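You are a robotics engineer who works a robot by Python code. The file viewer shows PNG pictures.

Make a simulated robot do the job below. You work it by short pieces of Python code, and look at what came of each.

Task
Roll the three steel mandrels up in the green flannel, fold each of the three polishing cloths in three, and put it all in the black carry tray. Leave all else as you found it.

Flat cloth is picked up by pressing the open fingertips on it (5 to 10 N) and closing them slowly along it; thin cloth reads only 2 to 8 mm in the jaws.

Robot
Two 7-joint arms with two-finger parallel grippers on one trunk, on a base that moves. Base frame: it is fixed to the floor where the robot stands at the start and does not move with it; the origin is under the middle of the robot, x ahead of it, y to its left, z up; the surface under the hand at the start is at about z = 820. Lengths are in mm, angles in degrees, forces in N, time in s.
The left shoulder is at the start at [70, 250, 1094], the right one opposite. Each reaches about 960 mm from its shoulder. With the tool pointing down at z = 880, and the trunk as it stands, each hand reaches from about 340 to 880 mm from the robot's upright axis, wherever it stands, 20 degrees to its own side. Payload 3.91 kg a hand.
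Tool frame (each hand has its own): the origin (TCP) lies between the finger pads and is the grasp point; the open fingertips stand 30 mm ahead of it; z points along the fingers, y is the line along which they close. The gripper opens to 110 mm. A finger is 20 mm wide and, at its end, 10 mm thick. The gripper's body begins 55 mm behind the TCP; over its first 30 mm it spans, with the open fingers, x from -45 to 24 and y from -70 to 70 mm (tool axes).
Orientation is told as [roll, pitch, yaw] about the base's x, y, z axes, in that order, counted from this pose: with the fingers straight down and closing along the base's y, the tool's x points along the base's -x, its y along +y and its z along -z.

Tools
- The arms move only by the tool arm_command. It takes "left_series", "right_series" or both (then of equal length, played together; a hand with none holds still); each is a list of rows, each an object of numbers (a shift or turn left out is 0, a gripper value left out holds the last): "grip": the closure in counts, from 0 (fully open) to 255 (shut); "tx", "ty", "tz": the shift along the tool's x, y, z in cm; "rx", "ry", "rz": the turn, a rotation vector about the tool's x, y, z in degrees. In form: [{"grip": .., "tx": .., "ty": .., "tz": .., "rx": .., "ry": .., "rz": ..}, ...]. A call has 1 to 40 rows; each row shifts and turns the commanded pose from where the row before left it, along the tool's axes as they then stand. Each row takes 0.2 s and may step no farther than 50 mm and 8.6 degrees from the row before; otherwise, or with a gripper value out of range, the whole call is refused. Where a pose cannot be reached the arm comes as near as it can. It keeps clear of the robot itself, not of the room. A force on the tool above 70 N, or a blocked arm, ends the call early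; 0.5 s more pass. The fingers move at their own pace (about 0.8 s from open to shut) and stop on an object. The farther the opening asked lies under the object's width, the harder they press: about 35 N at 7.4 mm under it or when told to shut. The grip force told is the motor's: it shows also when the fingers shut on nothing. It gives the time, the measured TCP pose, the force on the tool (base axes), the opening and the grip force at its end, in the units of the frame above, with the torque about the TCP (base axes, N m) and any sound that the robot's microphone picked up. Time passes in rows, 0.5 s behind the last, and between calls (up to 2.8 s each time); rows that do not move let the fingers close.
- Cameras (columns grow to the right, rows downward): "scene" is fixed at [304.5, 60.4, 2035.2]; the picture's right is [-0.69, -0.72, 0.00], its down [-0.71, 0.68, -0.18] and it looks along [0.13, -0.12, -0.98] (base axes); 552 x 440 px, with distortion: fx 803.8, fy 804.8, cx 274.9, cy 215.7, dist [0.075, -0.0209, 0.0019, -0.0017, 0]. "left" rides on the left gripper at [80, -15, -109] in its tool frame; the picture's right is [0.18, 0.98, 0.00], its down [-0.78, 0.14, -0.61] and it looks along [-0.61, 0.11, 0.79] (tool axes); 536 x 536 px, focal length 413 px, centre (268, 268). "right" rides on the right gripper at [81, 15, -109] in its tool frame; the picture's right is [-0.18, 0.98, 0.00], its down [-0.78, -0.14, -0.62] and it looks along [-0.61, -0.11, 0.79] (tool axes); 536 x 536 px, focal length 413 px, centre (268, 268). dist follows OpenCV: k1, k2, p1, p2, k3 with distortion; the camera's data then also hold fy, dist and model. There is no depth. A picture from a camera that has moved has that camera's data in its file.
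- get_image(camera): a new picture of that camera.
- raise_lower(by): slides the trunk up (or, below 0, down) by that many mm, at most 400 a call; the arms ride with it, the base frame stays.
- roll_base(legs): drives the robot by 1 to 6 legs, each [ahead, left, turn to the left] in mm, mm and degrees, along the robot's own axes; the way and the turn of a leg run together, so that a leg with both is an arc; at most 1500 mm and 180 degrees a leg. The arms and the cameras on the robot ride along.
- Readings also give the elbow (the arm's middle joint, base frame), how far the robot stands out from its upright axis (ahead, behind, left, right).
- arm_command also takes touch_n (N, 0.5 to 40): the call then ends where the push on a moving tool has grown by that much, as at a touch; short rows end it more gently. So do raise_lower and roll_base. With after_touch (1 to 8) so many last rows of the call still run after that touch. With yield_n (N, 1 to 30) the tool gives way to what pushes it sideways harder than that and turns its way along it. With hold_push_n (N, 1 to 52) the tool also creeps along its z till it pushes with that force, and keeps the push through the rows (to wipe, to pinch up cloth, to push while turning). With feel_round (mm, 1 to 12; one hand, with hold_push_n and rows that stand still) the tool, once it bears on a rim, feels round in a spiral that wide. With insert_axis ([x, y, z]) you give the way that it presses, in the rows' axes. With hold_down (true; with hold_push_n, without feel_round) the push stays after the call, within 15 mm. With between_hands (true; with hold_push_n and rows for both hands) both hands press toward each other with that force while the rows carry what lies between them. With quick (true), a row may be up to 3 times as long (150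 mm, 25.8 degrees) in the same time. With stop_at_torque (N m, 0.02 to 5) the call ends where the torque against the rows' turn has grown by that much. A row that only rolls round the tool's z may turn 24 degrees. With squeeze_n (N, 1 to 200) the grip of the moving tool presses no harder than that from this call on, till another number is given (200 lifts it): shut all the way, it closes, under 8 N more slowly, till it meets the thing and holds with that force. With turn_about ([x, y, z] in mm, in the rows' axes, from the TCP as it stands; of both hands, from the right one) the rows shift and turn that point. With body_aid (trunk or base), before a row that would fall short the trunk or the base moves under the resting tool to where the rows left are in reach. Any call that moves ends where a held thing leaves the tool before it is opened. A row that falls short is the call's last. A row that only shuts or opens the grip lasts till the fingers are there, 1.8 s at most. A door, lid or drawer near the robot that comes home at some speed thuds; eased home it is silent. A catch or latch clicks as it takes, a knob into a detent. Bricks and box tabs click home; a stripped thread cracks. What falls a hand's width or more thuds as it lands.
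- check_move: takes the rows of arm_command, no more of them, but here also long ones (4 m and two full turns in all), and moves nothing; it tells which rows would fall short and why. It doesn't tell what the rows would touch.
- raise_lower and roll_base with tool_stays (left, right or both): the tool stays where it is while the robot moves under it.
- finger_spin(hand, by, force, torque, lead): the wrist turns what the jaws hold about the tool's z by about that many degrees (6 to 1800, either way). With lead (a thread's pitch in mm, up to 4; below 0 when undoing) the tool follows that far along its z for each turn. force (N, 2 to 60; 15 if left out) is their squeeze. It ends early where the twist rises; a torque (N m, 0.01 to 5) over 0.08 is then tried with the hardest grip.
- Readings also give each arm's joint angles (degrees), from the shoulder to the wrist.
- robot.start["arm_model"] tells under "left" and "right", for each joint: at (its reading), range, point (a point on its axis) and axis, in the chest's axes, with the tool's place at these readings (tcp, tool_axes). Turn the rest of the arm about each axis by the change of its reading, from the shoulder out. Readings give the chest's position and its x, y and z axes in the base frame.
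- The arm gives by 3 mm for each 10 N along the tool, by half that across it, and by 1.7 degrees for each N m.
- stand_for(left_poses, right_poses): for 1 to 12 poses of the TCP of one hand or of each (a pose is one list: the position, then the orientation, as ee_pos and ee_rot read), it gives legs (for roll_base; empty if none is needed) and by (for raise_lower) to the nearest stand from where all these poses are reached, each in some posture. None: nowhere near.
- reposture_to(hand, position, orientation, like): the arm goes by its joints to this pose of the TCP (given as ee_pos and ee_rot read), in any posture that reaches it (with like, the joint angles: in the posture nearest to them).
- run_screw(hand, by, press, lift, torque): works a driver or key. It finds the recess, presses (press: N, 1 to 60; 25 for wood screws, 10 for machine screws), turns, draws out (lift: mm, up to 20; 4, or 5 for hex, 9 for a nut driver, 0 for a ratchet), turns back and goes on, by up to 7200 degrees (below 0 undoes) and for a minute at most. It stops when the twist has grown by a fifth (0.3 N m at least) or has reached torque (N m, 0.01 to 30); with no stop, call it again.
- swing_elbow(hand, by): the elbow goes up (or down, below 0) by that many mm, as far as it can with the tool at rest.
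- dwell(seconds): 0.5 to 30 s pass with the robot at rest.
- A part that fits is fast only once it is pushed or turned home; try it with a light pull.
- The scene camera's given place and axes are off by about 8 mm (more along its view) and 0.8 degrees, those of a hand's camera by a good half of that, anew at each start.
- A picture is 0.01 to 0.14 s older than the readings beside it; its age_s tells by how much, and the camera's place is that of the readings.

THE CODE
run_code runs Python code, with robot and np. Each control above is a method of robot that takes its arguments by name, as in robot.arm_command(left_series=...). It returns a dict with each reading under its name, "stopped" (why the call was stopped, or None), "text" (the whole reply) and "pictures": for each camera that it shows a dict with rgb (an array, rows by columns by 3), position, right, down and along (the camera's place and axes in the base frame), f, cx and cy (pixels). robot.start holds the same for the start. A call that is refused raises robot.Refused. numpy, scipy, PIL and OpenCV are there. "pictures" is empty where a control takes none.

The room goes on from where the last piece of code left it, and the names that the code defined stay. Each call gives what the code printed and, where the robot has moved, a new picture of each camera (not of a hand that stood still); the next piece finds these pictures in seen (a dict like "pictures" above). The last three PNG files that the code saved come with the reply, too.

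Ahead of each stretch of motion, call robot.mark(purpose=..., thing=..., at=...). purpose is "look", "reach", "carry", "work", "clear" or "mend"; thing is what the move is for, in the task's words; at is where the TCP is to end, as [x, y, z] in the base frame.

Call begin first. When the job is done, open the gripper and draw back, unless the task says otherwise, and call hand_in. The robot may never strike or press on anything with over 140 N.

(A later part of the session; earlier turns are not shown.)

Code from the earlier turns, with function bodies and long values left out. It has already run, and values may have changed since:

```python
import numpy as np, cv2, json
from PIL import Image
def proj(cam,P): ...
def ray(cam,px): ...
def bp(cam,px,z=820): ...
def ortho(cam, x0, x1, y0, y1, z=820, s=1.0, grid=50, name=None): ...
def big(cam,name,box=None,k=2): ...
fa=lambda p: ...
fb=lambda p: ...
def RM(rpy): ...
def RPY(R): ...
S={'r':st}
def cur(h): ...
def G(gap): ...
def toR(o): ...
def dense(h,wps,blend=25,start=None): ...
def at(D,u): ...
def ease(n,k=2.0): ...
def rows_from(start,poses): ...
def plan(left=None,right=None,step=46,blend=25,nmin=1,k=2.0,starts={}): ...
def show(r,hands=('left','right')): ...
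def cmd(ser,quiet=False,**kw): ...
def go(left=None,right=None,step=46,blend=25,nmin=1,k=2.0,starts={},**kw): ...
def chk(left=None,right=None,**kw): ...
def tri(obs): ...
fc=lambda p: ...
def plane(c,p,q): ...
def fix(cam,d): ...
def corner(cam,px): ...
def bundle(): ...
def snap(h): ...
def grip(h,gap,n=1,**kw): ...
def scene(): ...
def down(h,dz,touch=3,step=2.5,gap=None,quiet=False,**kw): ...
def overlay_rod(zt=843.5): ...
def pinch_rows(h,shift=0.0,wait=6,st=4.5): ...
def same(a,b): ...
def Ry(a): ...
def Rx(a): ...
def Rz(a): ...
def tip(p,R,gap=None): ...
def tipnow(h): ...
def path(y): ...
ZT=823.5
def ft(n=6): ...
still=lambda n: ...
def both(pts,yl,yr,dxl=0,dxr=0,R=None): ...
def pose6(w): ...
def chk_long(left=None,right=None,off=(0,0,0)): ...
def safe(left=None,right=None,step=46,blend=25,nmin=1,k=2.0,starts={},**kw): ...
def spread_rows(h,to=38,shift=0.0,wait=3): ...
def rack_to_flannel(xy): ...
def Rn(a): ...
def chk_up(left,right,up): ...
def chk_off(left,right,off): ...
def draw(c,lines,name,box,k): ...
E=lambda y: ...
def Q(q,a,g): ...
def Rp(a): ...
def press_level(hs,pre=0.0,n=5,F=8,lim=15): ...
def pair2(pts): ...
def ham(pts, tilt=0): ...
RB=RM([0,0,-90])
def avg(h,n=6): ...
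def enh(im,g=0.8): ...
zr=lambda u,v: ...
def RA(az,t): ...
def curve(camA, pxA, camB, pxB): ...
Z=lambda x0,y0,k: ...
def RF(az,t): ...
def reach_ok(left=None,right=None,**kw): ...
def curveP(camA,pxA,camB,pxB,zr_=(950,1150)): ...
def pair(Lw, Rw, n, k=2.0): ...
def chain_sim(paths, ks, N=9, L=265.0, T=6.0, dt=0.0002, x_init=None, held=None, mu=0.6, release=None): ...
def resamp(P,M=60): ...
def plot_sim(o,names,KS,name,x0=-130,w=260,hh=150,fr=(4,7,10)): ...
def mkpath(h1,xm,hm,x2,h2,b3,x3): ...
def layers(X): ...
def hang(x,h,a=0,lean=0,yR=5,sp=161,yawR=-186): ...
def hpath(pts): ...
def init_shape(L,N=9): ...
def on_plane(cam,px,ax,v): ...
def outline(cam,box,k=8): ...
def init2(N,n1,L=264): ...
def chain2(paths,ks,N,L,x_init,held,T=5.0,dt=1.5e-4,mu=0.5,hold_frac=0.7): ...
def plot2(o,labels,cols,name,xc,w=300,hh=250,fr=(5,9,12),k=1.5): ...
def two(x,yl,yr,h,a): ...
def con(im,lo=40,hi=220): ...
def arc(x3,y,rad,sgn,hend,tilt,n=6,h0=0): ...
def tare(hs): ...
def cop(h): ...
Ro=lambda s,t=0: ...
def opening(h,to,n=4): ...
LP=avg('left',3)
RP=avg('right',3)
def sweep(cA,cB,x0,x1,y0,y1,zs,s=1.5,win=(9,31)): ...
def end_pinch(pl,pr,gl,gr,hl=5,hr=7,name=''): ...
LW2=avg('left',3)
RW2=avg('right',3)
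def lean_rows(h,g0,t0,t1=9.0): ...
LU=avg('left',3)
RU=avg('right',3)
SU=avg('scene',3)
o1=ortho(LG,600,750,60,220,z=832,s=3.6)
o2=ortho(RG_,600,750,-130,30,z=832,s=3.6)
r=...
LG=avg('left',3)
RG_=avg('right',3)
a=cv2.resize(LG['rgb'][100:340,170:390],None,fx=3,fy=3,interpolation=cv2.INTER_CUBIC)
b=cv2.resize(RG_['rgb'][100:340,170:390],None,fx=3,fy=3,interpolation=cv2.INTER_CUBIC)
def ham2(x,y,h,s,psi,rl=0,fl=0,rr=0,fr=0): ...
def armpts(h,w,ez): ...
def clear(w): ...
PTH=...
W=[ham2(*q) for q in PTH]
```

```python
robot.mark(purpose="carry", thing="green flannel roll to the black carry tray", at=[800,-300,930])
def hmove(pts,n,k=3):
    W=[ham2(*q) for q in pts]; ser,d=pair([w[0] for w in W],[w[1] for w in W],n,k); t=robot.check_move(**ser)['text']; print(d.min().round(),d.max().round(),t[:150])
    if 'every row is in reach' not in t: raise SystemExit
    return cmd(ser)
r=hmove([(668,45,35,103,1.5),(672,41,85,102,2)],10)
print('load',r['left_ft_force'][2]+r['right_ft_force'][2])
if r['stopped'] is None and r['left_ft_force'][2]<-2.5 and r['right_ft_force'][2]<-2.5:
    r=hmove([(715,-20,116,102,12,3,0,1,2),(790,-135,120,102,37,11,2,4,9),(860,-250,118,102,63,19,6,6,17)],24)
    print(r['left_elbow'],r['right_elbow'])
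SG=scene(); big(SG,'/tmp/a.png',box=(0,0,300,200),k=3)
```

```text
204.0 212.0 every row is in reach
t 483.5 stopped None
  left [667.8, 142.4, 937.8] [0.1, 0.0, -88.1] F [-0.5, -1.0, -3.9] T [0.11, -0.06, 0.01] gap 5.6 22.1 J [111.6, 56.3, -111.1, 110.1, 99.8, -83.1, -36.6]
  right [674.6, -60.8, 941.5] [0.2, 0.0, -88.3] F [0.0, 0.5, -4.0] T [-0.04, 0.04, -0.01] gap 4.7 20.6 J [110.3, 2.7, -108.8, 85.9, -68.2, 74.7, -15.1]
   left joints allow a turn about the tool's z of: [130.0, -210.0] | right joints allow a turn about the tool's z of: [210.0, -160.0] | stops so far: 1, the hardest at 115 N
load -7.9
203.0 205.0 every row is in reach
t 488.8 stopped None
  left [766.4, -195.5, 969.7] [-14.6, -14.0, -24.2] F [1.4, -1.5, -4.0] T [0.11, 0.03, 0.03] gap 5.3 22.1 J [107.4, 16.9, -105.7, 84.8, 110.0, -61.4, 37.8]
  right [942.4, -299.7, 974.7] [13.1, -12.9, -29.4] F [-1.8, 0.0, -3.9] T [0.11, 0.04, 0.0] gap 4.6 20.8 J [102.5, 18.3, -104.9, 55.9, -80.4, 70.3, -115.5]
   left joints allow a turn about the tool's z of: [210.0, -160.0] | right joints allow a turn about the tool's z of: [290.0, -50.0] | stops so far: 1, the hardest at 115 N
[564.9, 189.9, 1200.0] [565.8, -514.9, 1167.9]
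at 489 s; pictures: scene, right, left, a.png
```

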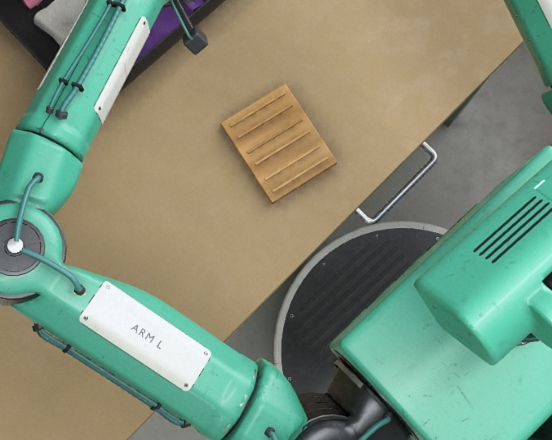

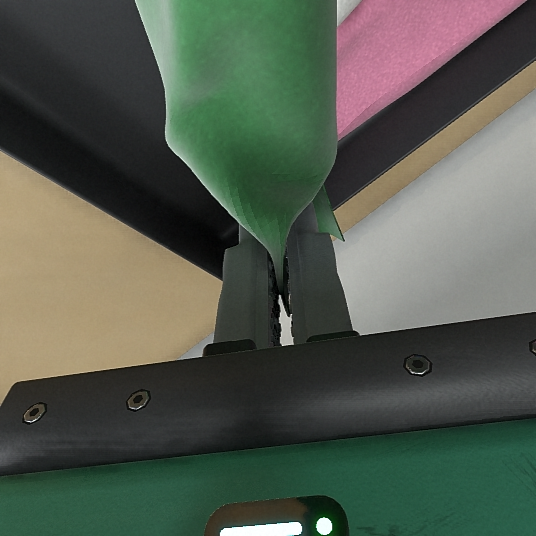

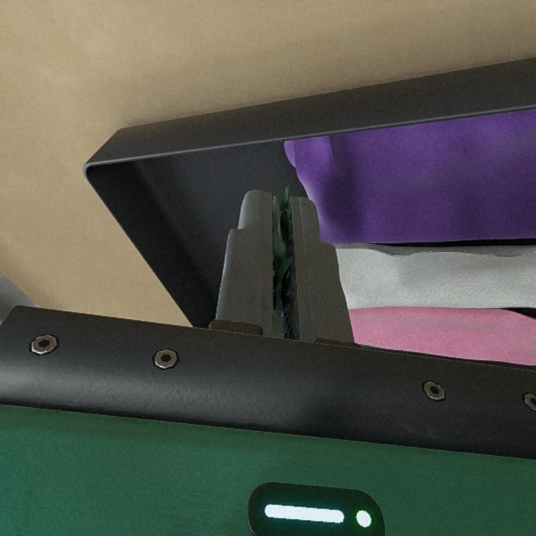

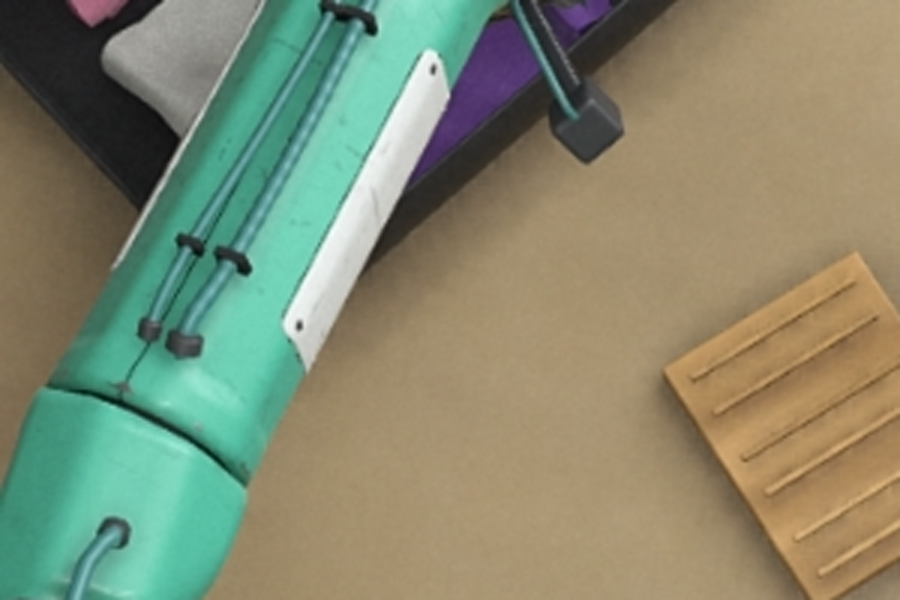

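```python
robot.mark(purpose="carry", thing="green flannel roll into the black carry tray", at=[807,-325,915])
r=hmove([(898,-305,108,102,82,23,9,8,24),(914,-332,66,102,90,24,9,8,25)],14)
print(r['left_elbow'],r['right_elbow'],tipnow('left'),tipnow('right'))
LG=avg('left',3); RG_=avg('right',3)
Image.fromarray(enh(np.hstack([RG_['rgb'],LG['rgb']]),.7)).save('/tmp/a.png')
o1=ortho(LG,760,1070,-420,-200,z=865,s=2.6); o2=ortho(RG_,760,1070,-420,-200,z=865,s=2.6); Image.fromarray(enh(np.hstack([o1,o2]),.6)).save('/tmp/b.png')
```

```text
202.0 205.0 every row is in reach
t 492.0 stopped None
  left [808.0, -319.3, 914.9] [-24.3, -8.5, 3.5] F [1.5, -0.6, -4.2] T [0.06, 0.04, 0.02] gap 5.2 20.9 J [100.4, -0.1, -107.5, 65.4, 109.9, -53.1, 62.9]
  right [1004.2, -335.7, 917.7] [8.9, -24.8, -3.7] F [-1.6, -0.7, -3.4] T [0.08, 0.11, 0.01] gap 4.6 21.2 J [94.7, 16.5, -102.6, 43.7, -83.6, 59.3, -150.8]
   left joints allow a turn about the tool's z of: [230.0, -130.0] | right joints allow a turn about the tool's z of: [330.0, -20.0] | stops so far: 1, the hardest at 115 N
[586.1, 73.0, 1157.0] [576.2, -502.9, 1118.1] [ 812.79 -331.57  887.94] [1016.91 -332.08  890.77]
at 493 s; pictures: scene, right, left, a.png, b.png
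```

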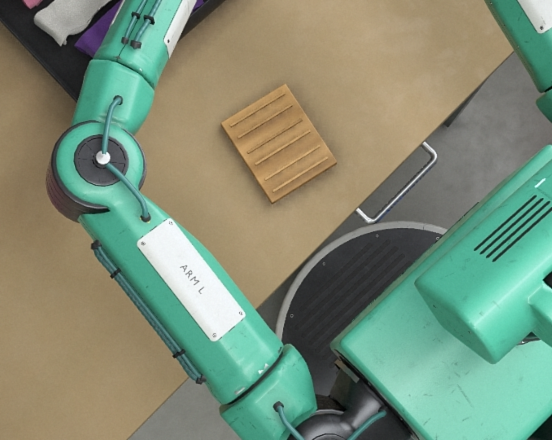

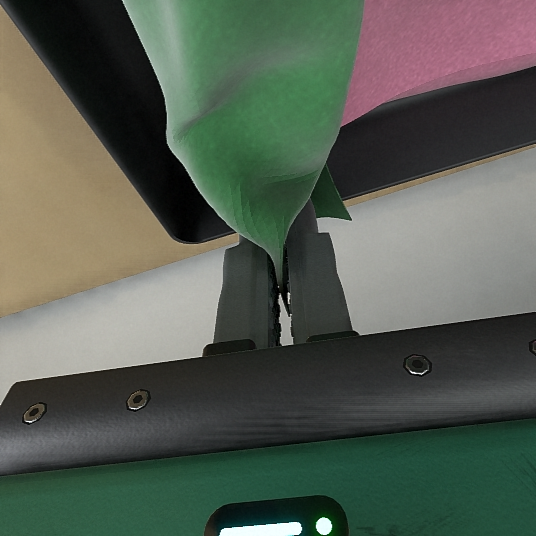

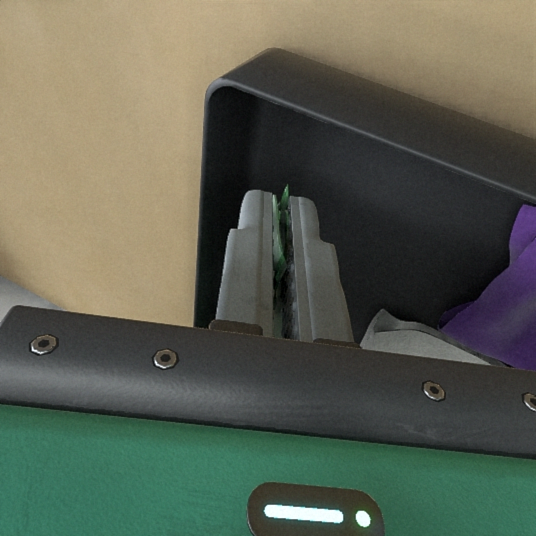

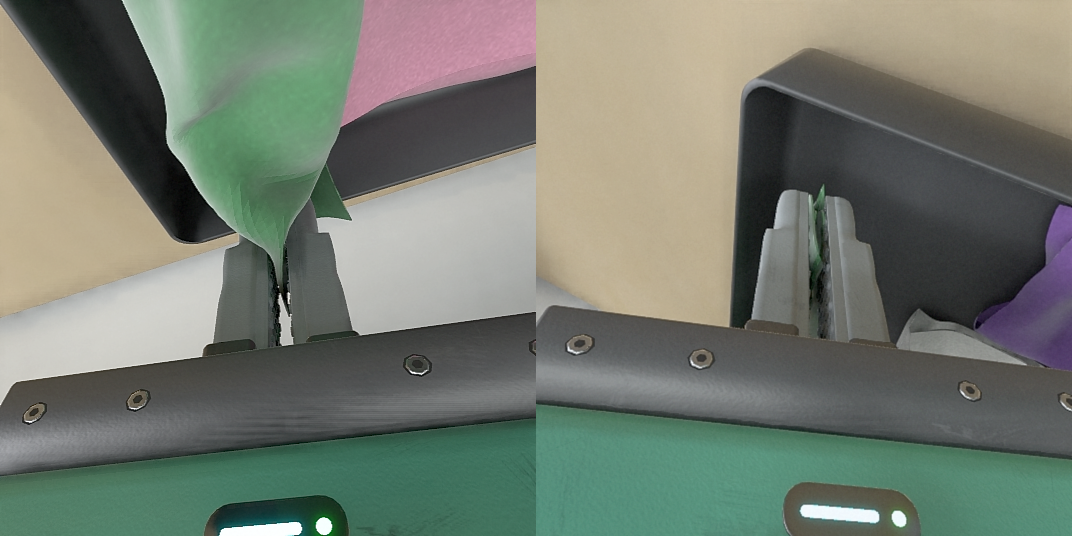

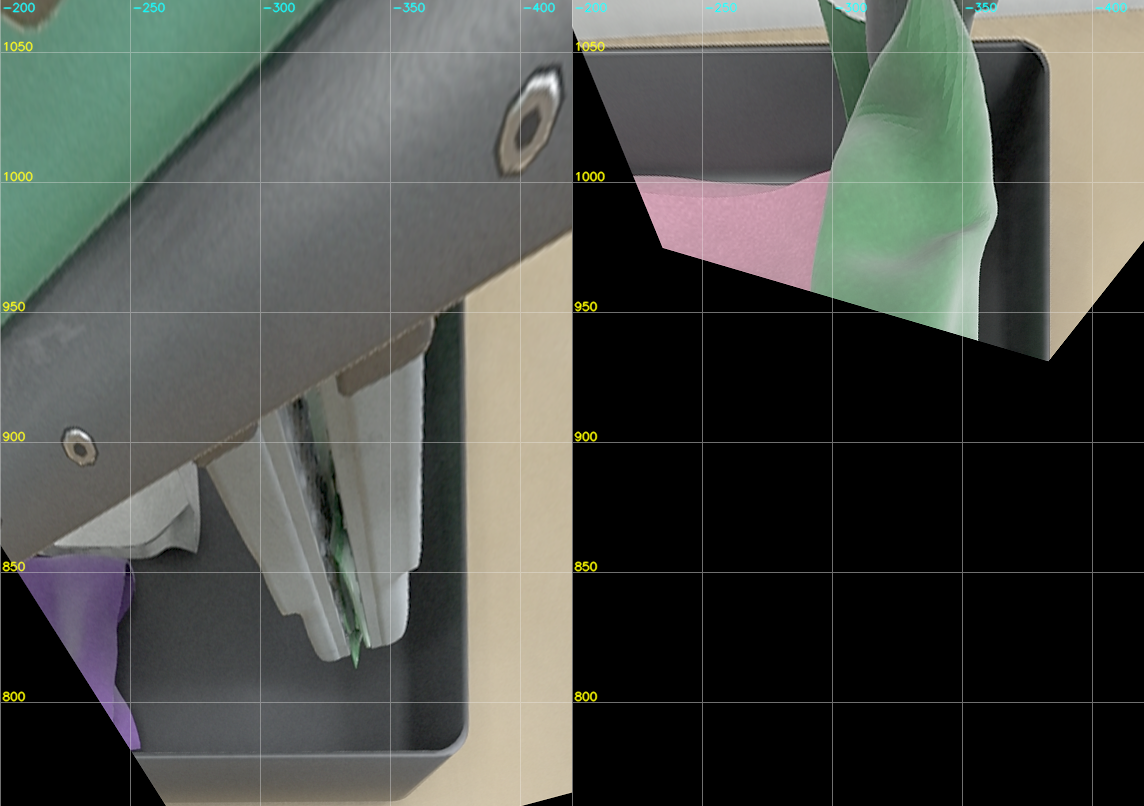

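```python
print(tipnow('left'),tipnow('right'),S['r']['time'])
robot.mark(purpose="carry", thing="green flannel roll into the black carry tray", at=[808,-325,862])
r=hmove([(914,-335,36,102.5,90,24,9,8,25),(914,-338,11.5,103,90,23,9,8,25)],12)
print(tipnow('left'),tipnow('right'))
LG=avg('left',3); RG_=avg('right',3)
Image.fromarray(enh(np.hstack([RG_['rgb'],LG['rgb']]),.7)).save('/tmp/a.png')
```

```text
[ 812.79 -331.57  887.94] [1016.91 -332.08  890.77] 492.0
204.0 206.0 every row is in reach
t 495.9 stopped None
  left [805.8, -325.8, 863.8] [-23.4, -8.1, 3.8] F [0.5, 0.0, -0.7] T [0.06, -0.03, 0.02] gap 4.3 20.9 J [96.8, -2.1, -110.1, 63.5, 108.3, -50.4, 63.4]
  right [1004.5, -340.8, 866.1] [9.0, -24.9, -3.8] F [-0.7, -0.5, -0.6] T [0.15, 0.03, 0.03] gap 4.6 20.7 J [90.7, 16.4, -103.0, 42.5, -84.7, 55.6, -151.5]
   left joints allow a turn about the tool's z of: [230.0, -130.0] | right joints allow a turn about the tool's z of: [330.0, -20.0] | stops so far: 1, the hardest at 115 N
[ 810.46 -337.62  836.63] [1017.26 -337.15  839.19]
at 496 s; pictures: scene, right, left, a.png
```

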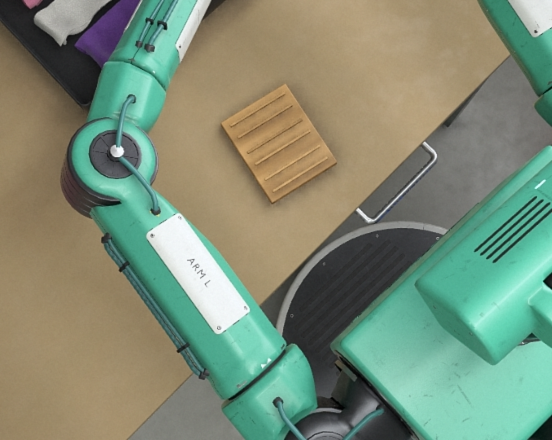

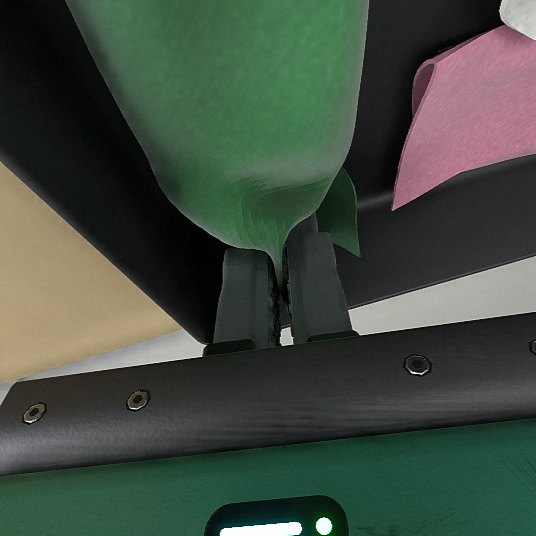

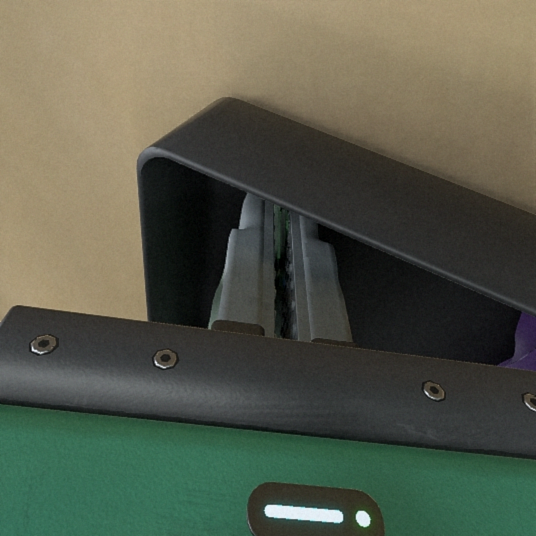

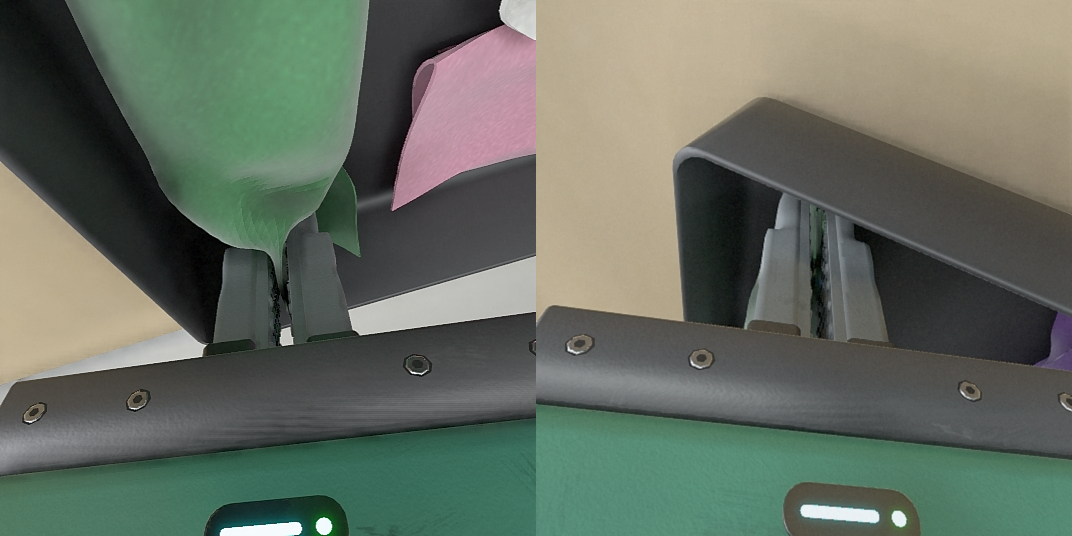

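```python
robot.mark(purpose="clear", thing="green flannel roll in the tray", at=[830,-170,1010])
pl,Rl=cur('left'); pr,Rr_=cur('right')
r=safe(left=[(pl+[0,0,3],Rl,16),(pl+[0,1,7],Rl,28)],right=[(pr+[0,0,2],Rr_,16),(pr+[1,0,5],Rr_,28)],step=3,blend=2,squeeze_n=200,quiet=True)
r=safe(left=[(pl+[-1,6,35],Rl,28),(pl+[0,25,80],Rl,30),tip([850,-130,ZT+150],Ro(-4,3),40)],right=[(pr+[3,0,35],Rr_,28),(pr+[2,0,75],Rr_,30),tip([930,-345,ZT+170],Ro(3,6),40)],step=26,blend=20)
LG=avg('left',3); RG_=avg('right',3); SG=avg('scene',3)
big(RG_,'/tmp/a.png',box=(0,0,536,360),k=2.2); big(LG,'/tmp/b.png',box=(0,0,536,360),k=2.2)
```

```text
t 501.7 stopped None
  left [846.8, -128.1, 1004.3] [-3.9, -3.4, 0.2] F [-0.6, -0.6, -0.4] T [0.06, -0.09, 0.01] gap 40.2 0.1 J [110.1, 10.4, -110.5, 62.4, 115.2, -79.8, 47.7]
  right [926.7, -347.2, 1024.0] [3.1, -6.0, -0.4] F [0.6, -0.7, 0.1] T [0.09, 0.1, 0.01] gap 41.3 0.0 J [104.8, 17.4, -102.6, 46.0, -74.5, 87.2, -152.5]
   left joints allow a turn about the tool's z of: [220.0, -130.0] | right joints allow a turn about the tool's z of: [330.0, -20.0] | stops so far: 1, the hardest at 115 N
at 502 s; pictures: scene, right, left, a.png, b.png
```

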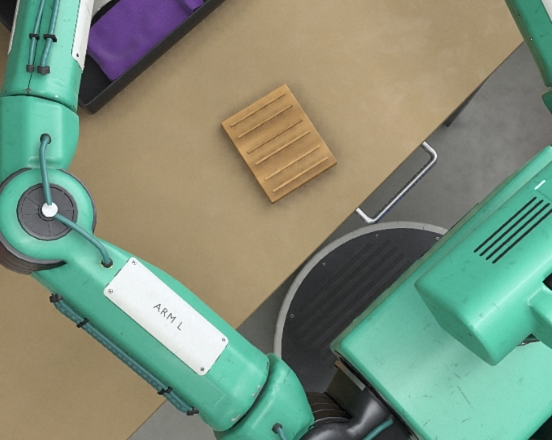

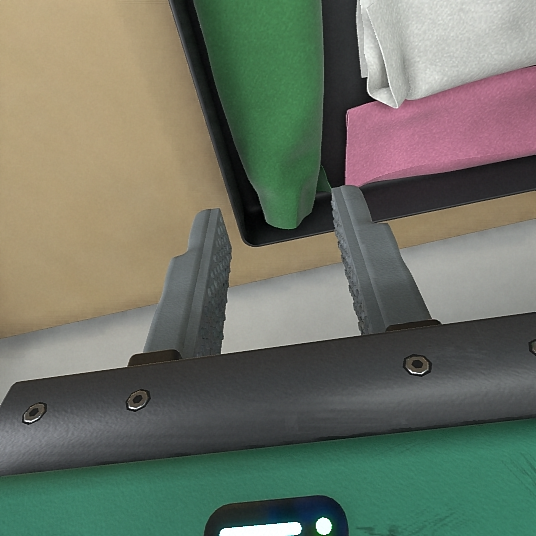

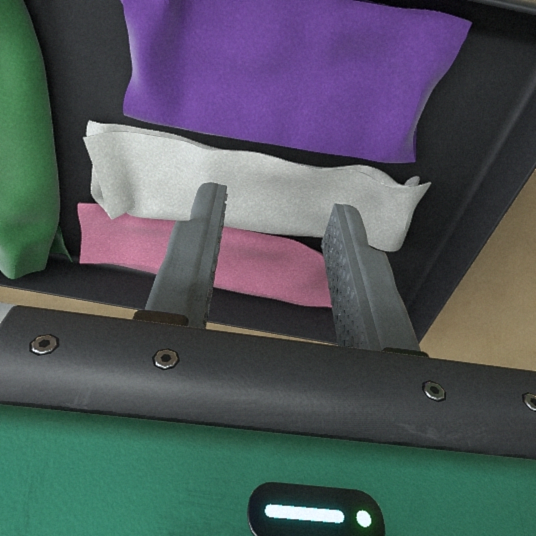

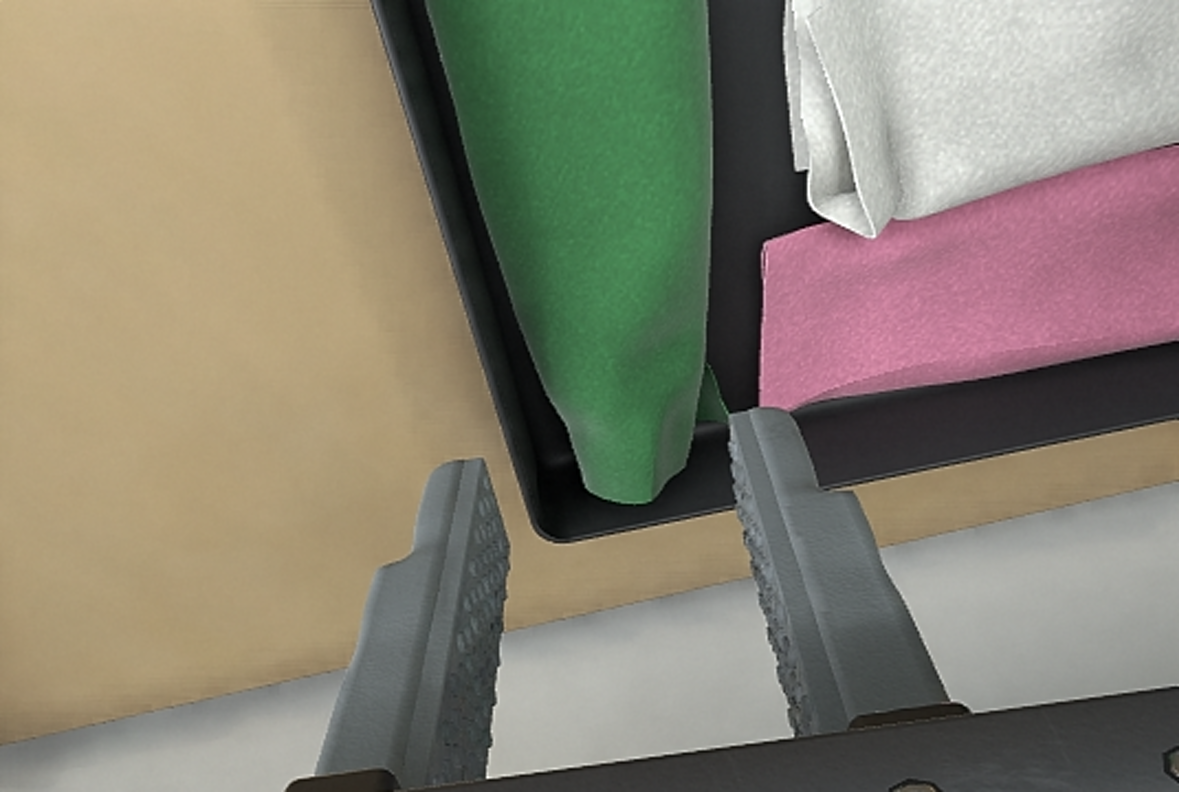

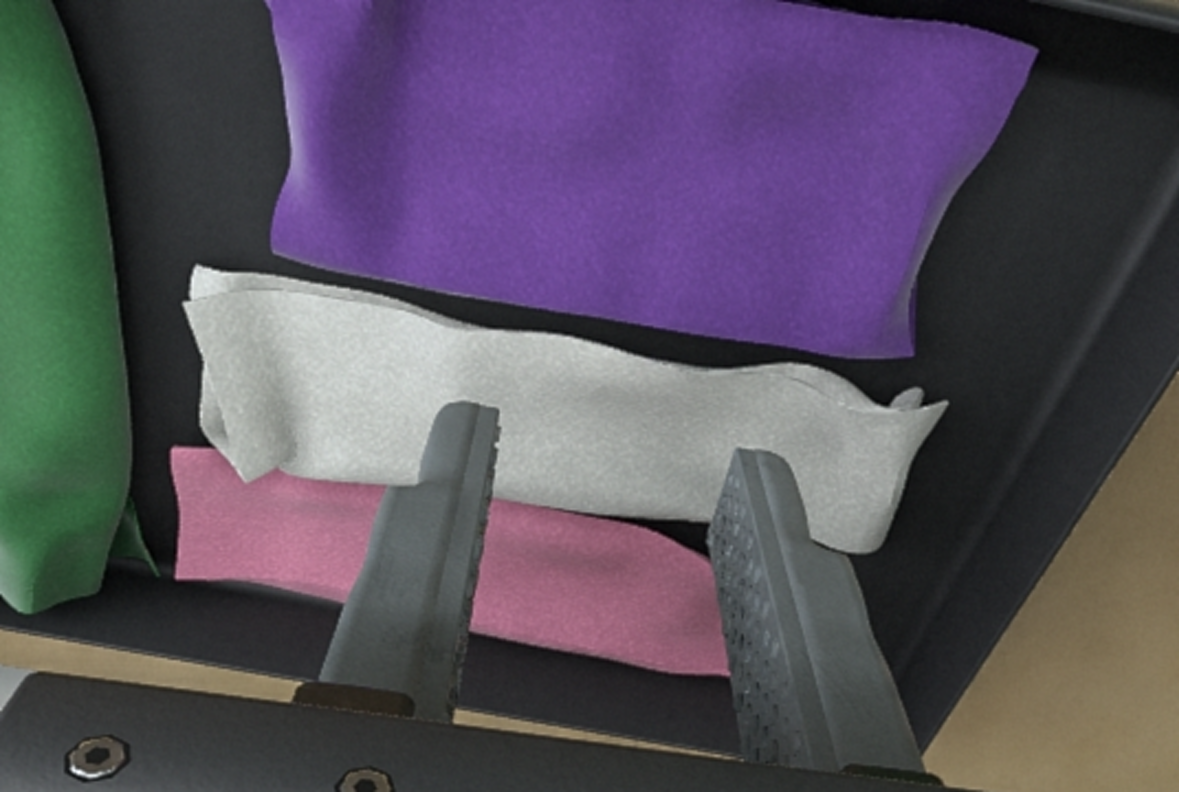

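```python
def masks(im):
    f=im.astype(float); R_,G_,B_=f[...,0],f[...,1],f[...,2]
    return dict(purple=(B_>G_+35)&(B_>R_+10), pink=(R_>G_+30)&(R_>B_+8)&(B_>G_), white=(f.min(2)>105)&(np.ptp(f,axis=2)<22), green=(G_>R_+22)&(G_>B_+14))
views={'purple':[(LU,831),(RU,835),(LG,831)],'white':[(LW2,831),(RW2,835),(LG,831)],'pink':[(LP,831),(RP,835)]}
s=2; out=[]
for n,vs in views.items():
    M=np.zeros((int(300*s),int(360*s)),bool)
    for c,z in vs:
        m=masks(ortho(c,770,1070,-330,30,z=z,s=s,grid=0))[n]
        if n=='white': m[:int((1070-985)*s)]=False; m[int((1070-875)*s):]=False
        M|=cv2.morphologyEx(m.astype(np.uint8),cv2.MORPH_OPEN,np.ones((7,7),np.uint8)).astype(bool)
    cs,_=cv2.findContours(cv2.morphologyEx(M.astype(np.uint8),cv2.MORPH_CLOSE,np.ones((7,7),np.uint8)),cv2.RETR_EXTERNAL,cv2.CHAIN_APPROX_NONE); c=max(cs,key=cv2.contourArea)
    A_=cv2.contourArea(c)/s**2; rect=cv2.minAreaRect(c); print(n,'share of flat area',round(A_/(210*272),3),'box',np.round(np.array(rect[1])/s),'fill',round(A_*s*s/np.prod(rect[1]),2))
    im=np.zeros(M.shape,np.uint8); cv2.drawContours(im,[c],-1,255,-1); out.append(im)
Image.fromarray(np.dstack(out)).save('/tmp/a.png')
Image.fromarray(enh(np.hstack([ortho(LG,770,1070,-400,30,z=832,s=2)[:, :],ortho(RG_,770,1070,-400,-180,z=845,s=2)]),.8)).save('/tmp/b.png')
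```

```text
purple share of flat area 0.329 box [ 98. 208.] fill 0.92
white share of flat area 0.305 box [ 84. 256.] fill 0.81
pink share of flat area 0.325 box [273.  76.] fill 0.9
at 502 s; pictures: a.png, b.png
```

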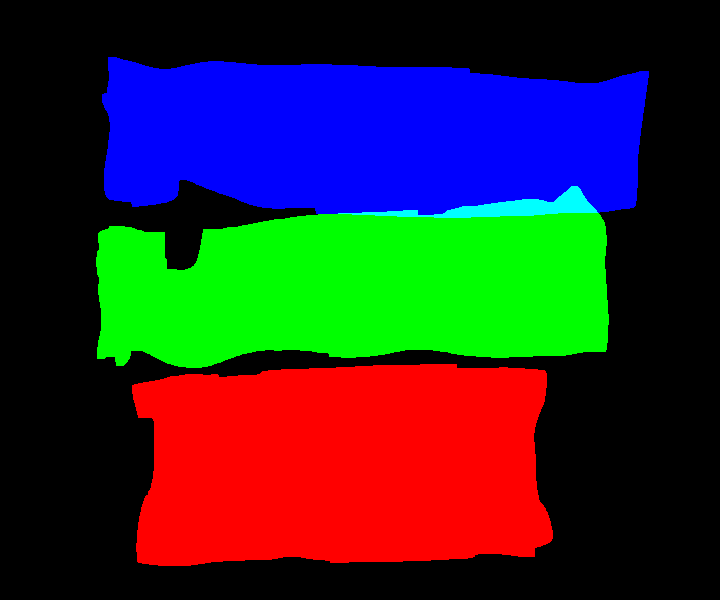

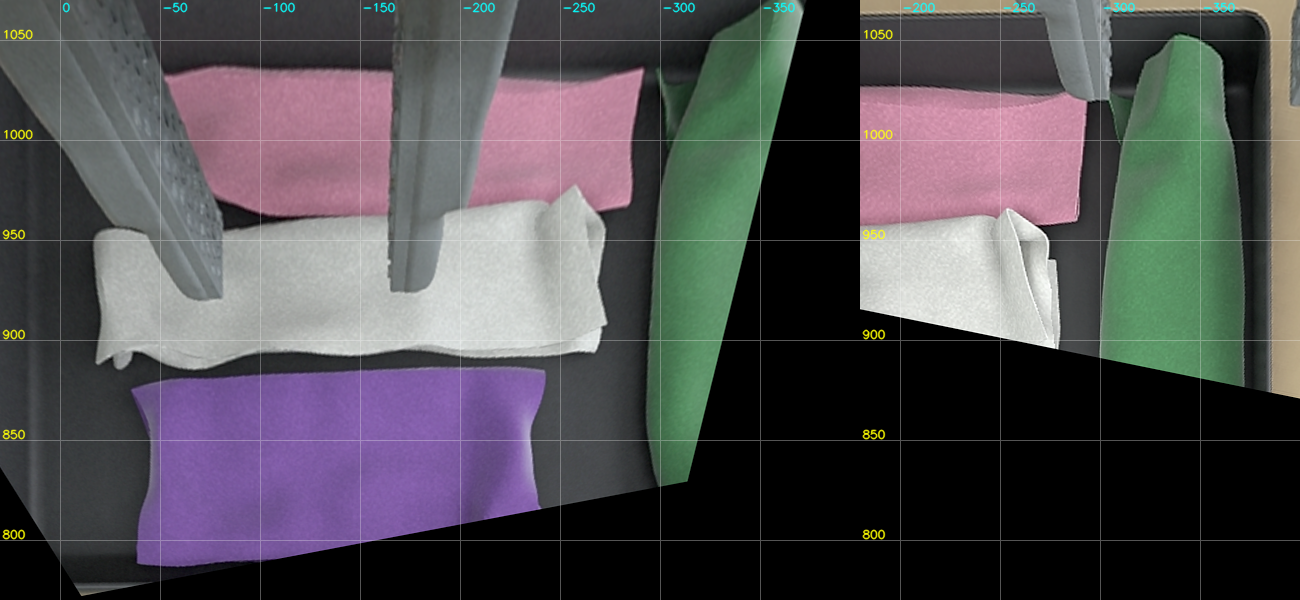

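```python
print(cur('left')); print(cur('right'))
from PIL import Image
for cam in ('scene','left','right'):
    p = robot.get_image(camera=cam)
    pic = p['pictures'][cam]
    im = Image.fromarray(np.asarray(pic['rgb']).astype(np.uint8))
    im = im.resize((im.width*2, im.height*2), Image.LANCZOS)
    im.save(f'fin_{cam}.png')
```

```text
(array([ 846.8, -128.1, 1004.3]), array([[-1.  ,  0.  ,  0.06],
       [-0.  ,  1.  , -0.07],
       [-0.06, -0.07, -1.  ]]))
(array([ 926.7, -347.2, 1024. ]), array([[-0.99,  0.  ,  0.1 ],
       [ 0.01,  1.  ,  0.05],
       [-0.1 ,  0.05, -0.99]]))
at 502 s; pictures: fin_scene.png, fin_left.png, fin_right.png
```

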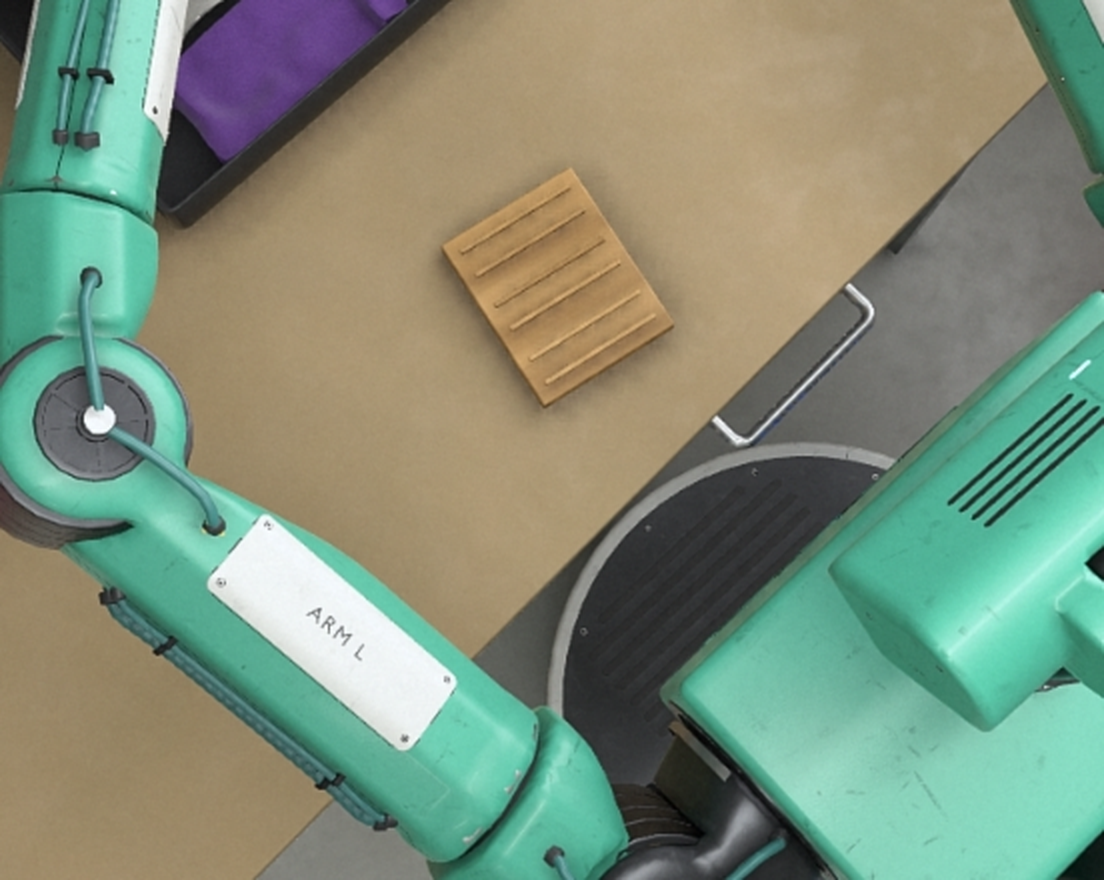

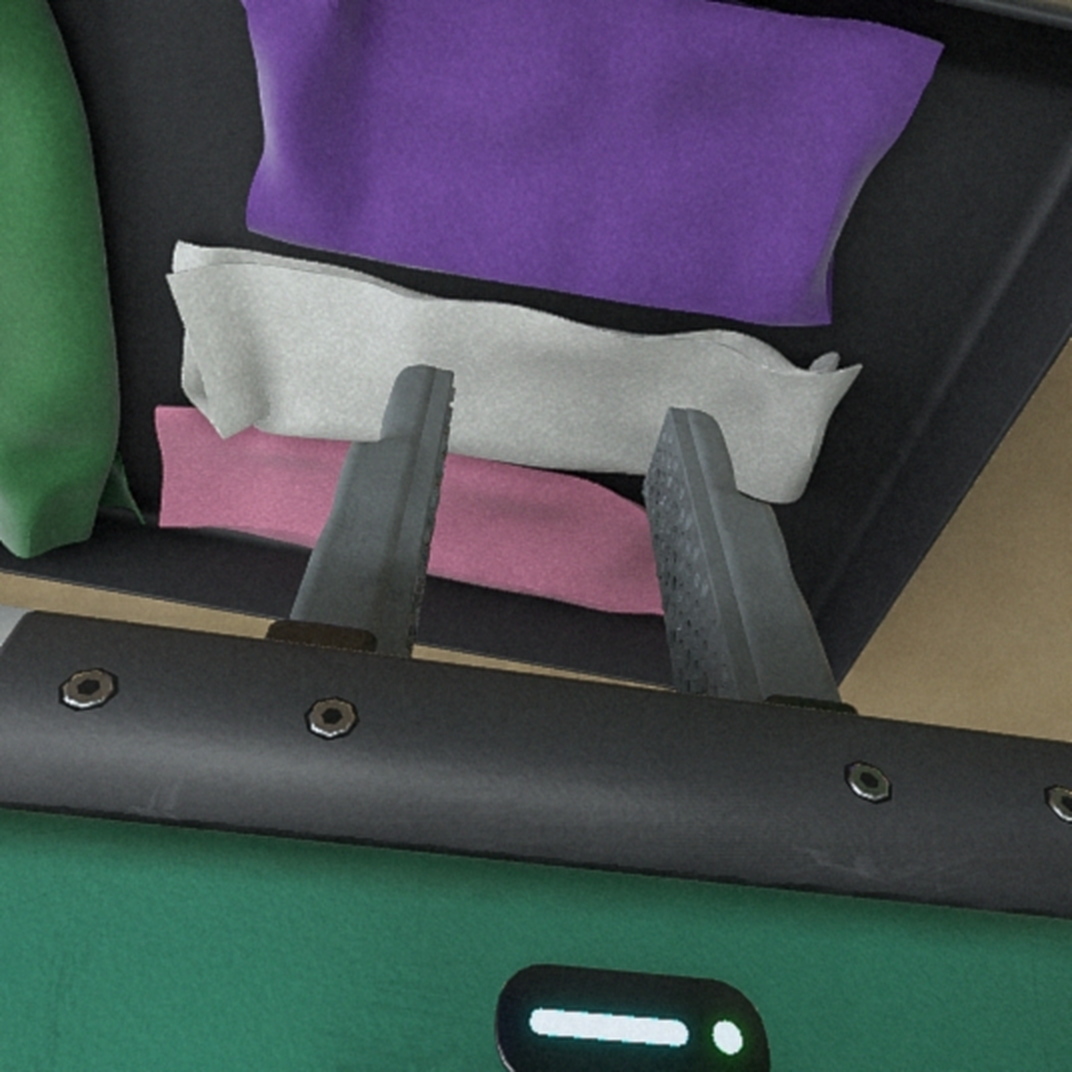

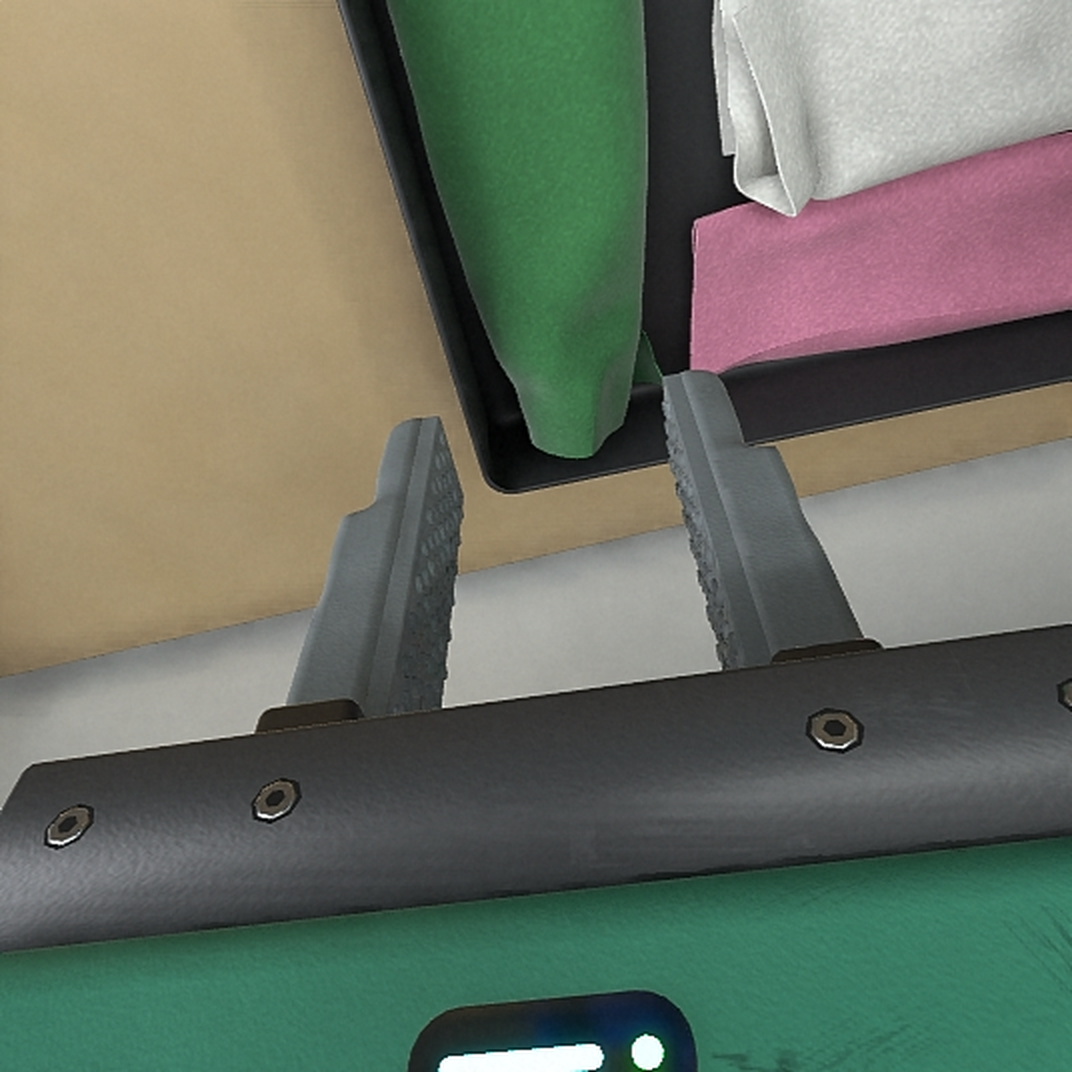

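```python
L=tip([660,0,ZT+200],Ro(0),110); Rr=tip([680,-350,ZT+200],Ro(0),110)
robot.mark(purpose="clear", thing="black carry tray", at=[float(v) for v in Rr[0]])
r=safe(left=[L], right=[Rr], step=44)
print(S['r']['text'])
for cam in ('scene','left','right'):
    c=avg(cam)
    im = Image.fromarray(c['rgb']); im = im.resize((im.width*2, im.height*2), Image.LANCZOS)
    im.save(f'fin_{cam}.png')
```

```text
t 503.8 stopped None
  left [660.1, 0.1, 1054.5] [-0.3, -0.1, 0.0] F [-0.3, -0.2, -0.3] T [0.04, -0.05, 0.01] gap 110.0 0.0 J [125.3, 37.1, -111.6, 105.7, 116.8, -83.7, 62.2]
  right [679.1, -350.8, 1053.6] [0.1, -0.1, 0.1] F [0.3, -0.4, 0.3] T [0.06, 0.05, 0.0] gap 110.0 0.0 J [117.0, 41.6, -102.2, 102.8, -69.5, 91.4, -121.1]
   left joints allow a turn about the tool's z of: [240.0, -130.0] | right joints allow a turn about the tool's z of: [310.0, -50.0] | stops so far: 1, the hardest at 115 N
time: 503.8
left_ee_pos: [660.1, 0.1, 1054.5]
left_ee_rot: [-0.3, -0.1, 0.0]
left_ft_force: [-0.3, -0.2, -0.3]
left_torque: [0.04, -0.05, 0.01]
left_finger_gap: 110.0
left_finger_force: 0.0
left_joint angles: [125.3, 37.1, -111.6, 105.7, 116.8, -83.7, 62.2]
left_elbow: [466.9, 319.1, 1276.0]
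right_ee_pos: [679.1, -350.8, 1053.6]
right_ee_rot: [0.1, -0.1, 0.1]
right_ft_force: [0.3, -0.4, 0.3]
right_torque: [0.06, 0.05, 0.0]
right_finger_gap: 110.0
right_finger_force: 0.0
right_joint angles: [117.0, 41.6, -102.2, 102.8, -69.5, 91.4, -121.1]
right_elbow: [467.1, -657.9, 1228.1]
left joints allow a turn about the tool's z of: [240.0, -130.0]
right joints allow a turn about the tool's z of: [310.0, -50.0]
trunk travel left (down, up): [-525.0, 415.0]
robot x, y, heading: [117.8, -151.9, -0.4]
stands out: [610.0, 290.0, 550.0, 580.0]
chest position: [124.8, -155.2, 1090.4]
chest axes: [[1.0, -0.0058, -0.0042], [0.0058, 1.0, 0.0002], [0.0042, -0.0003, 1.0]]
stops so far: 1, the hardest at 115 N
at 504 s; pictures: scene, right, left, fin_scene.png, fin_left.png, fin_right.png
```

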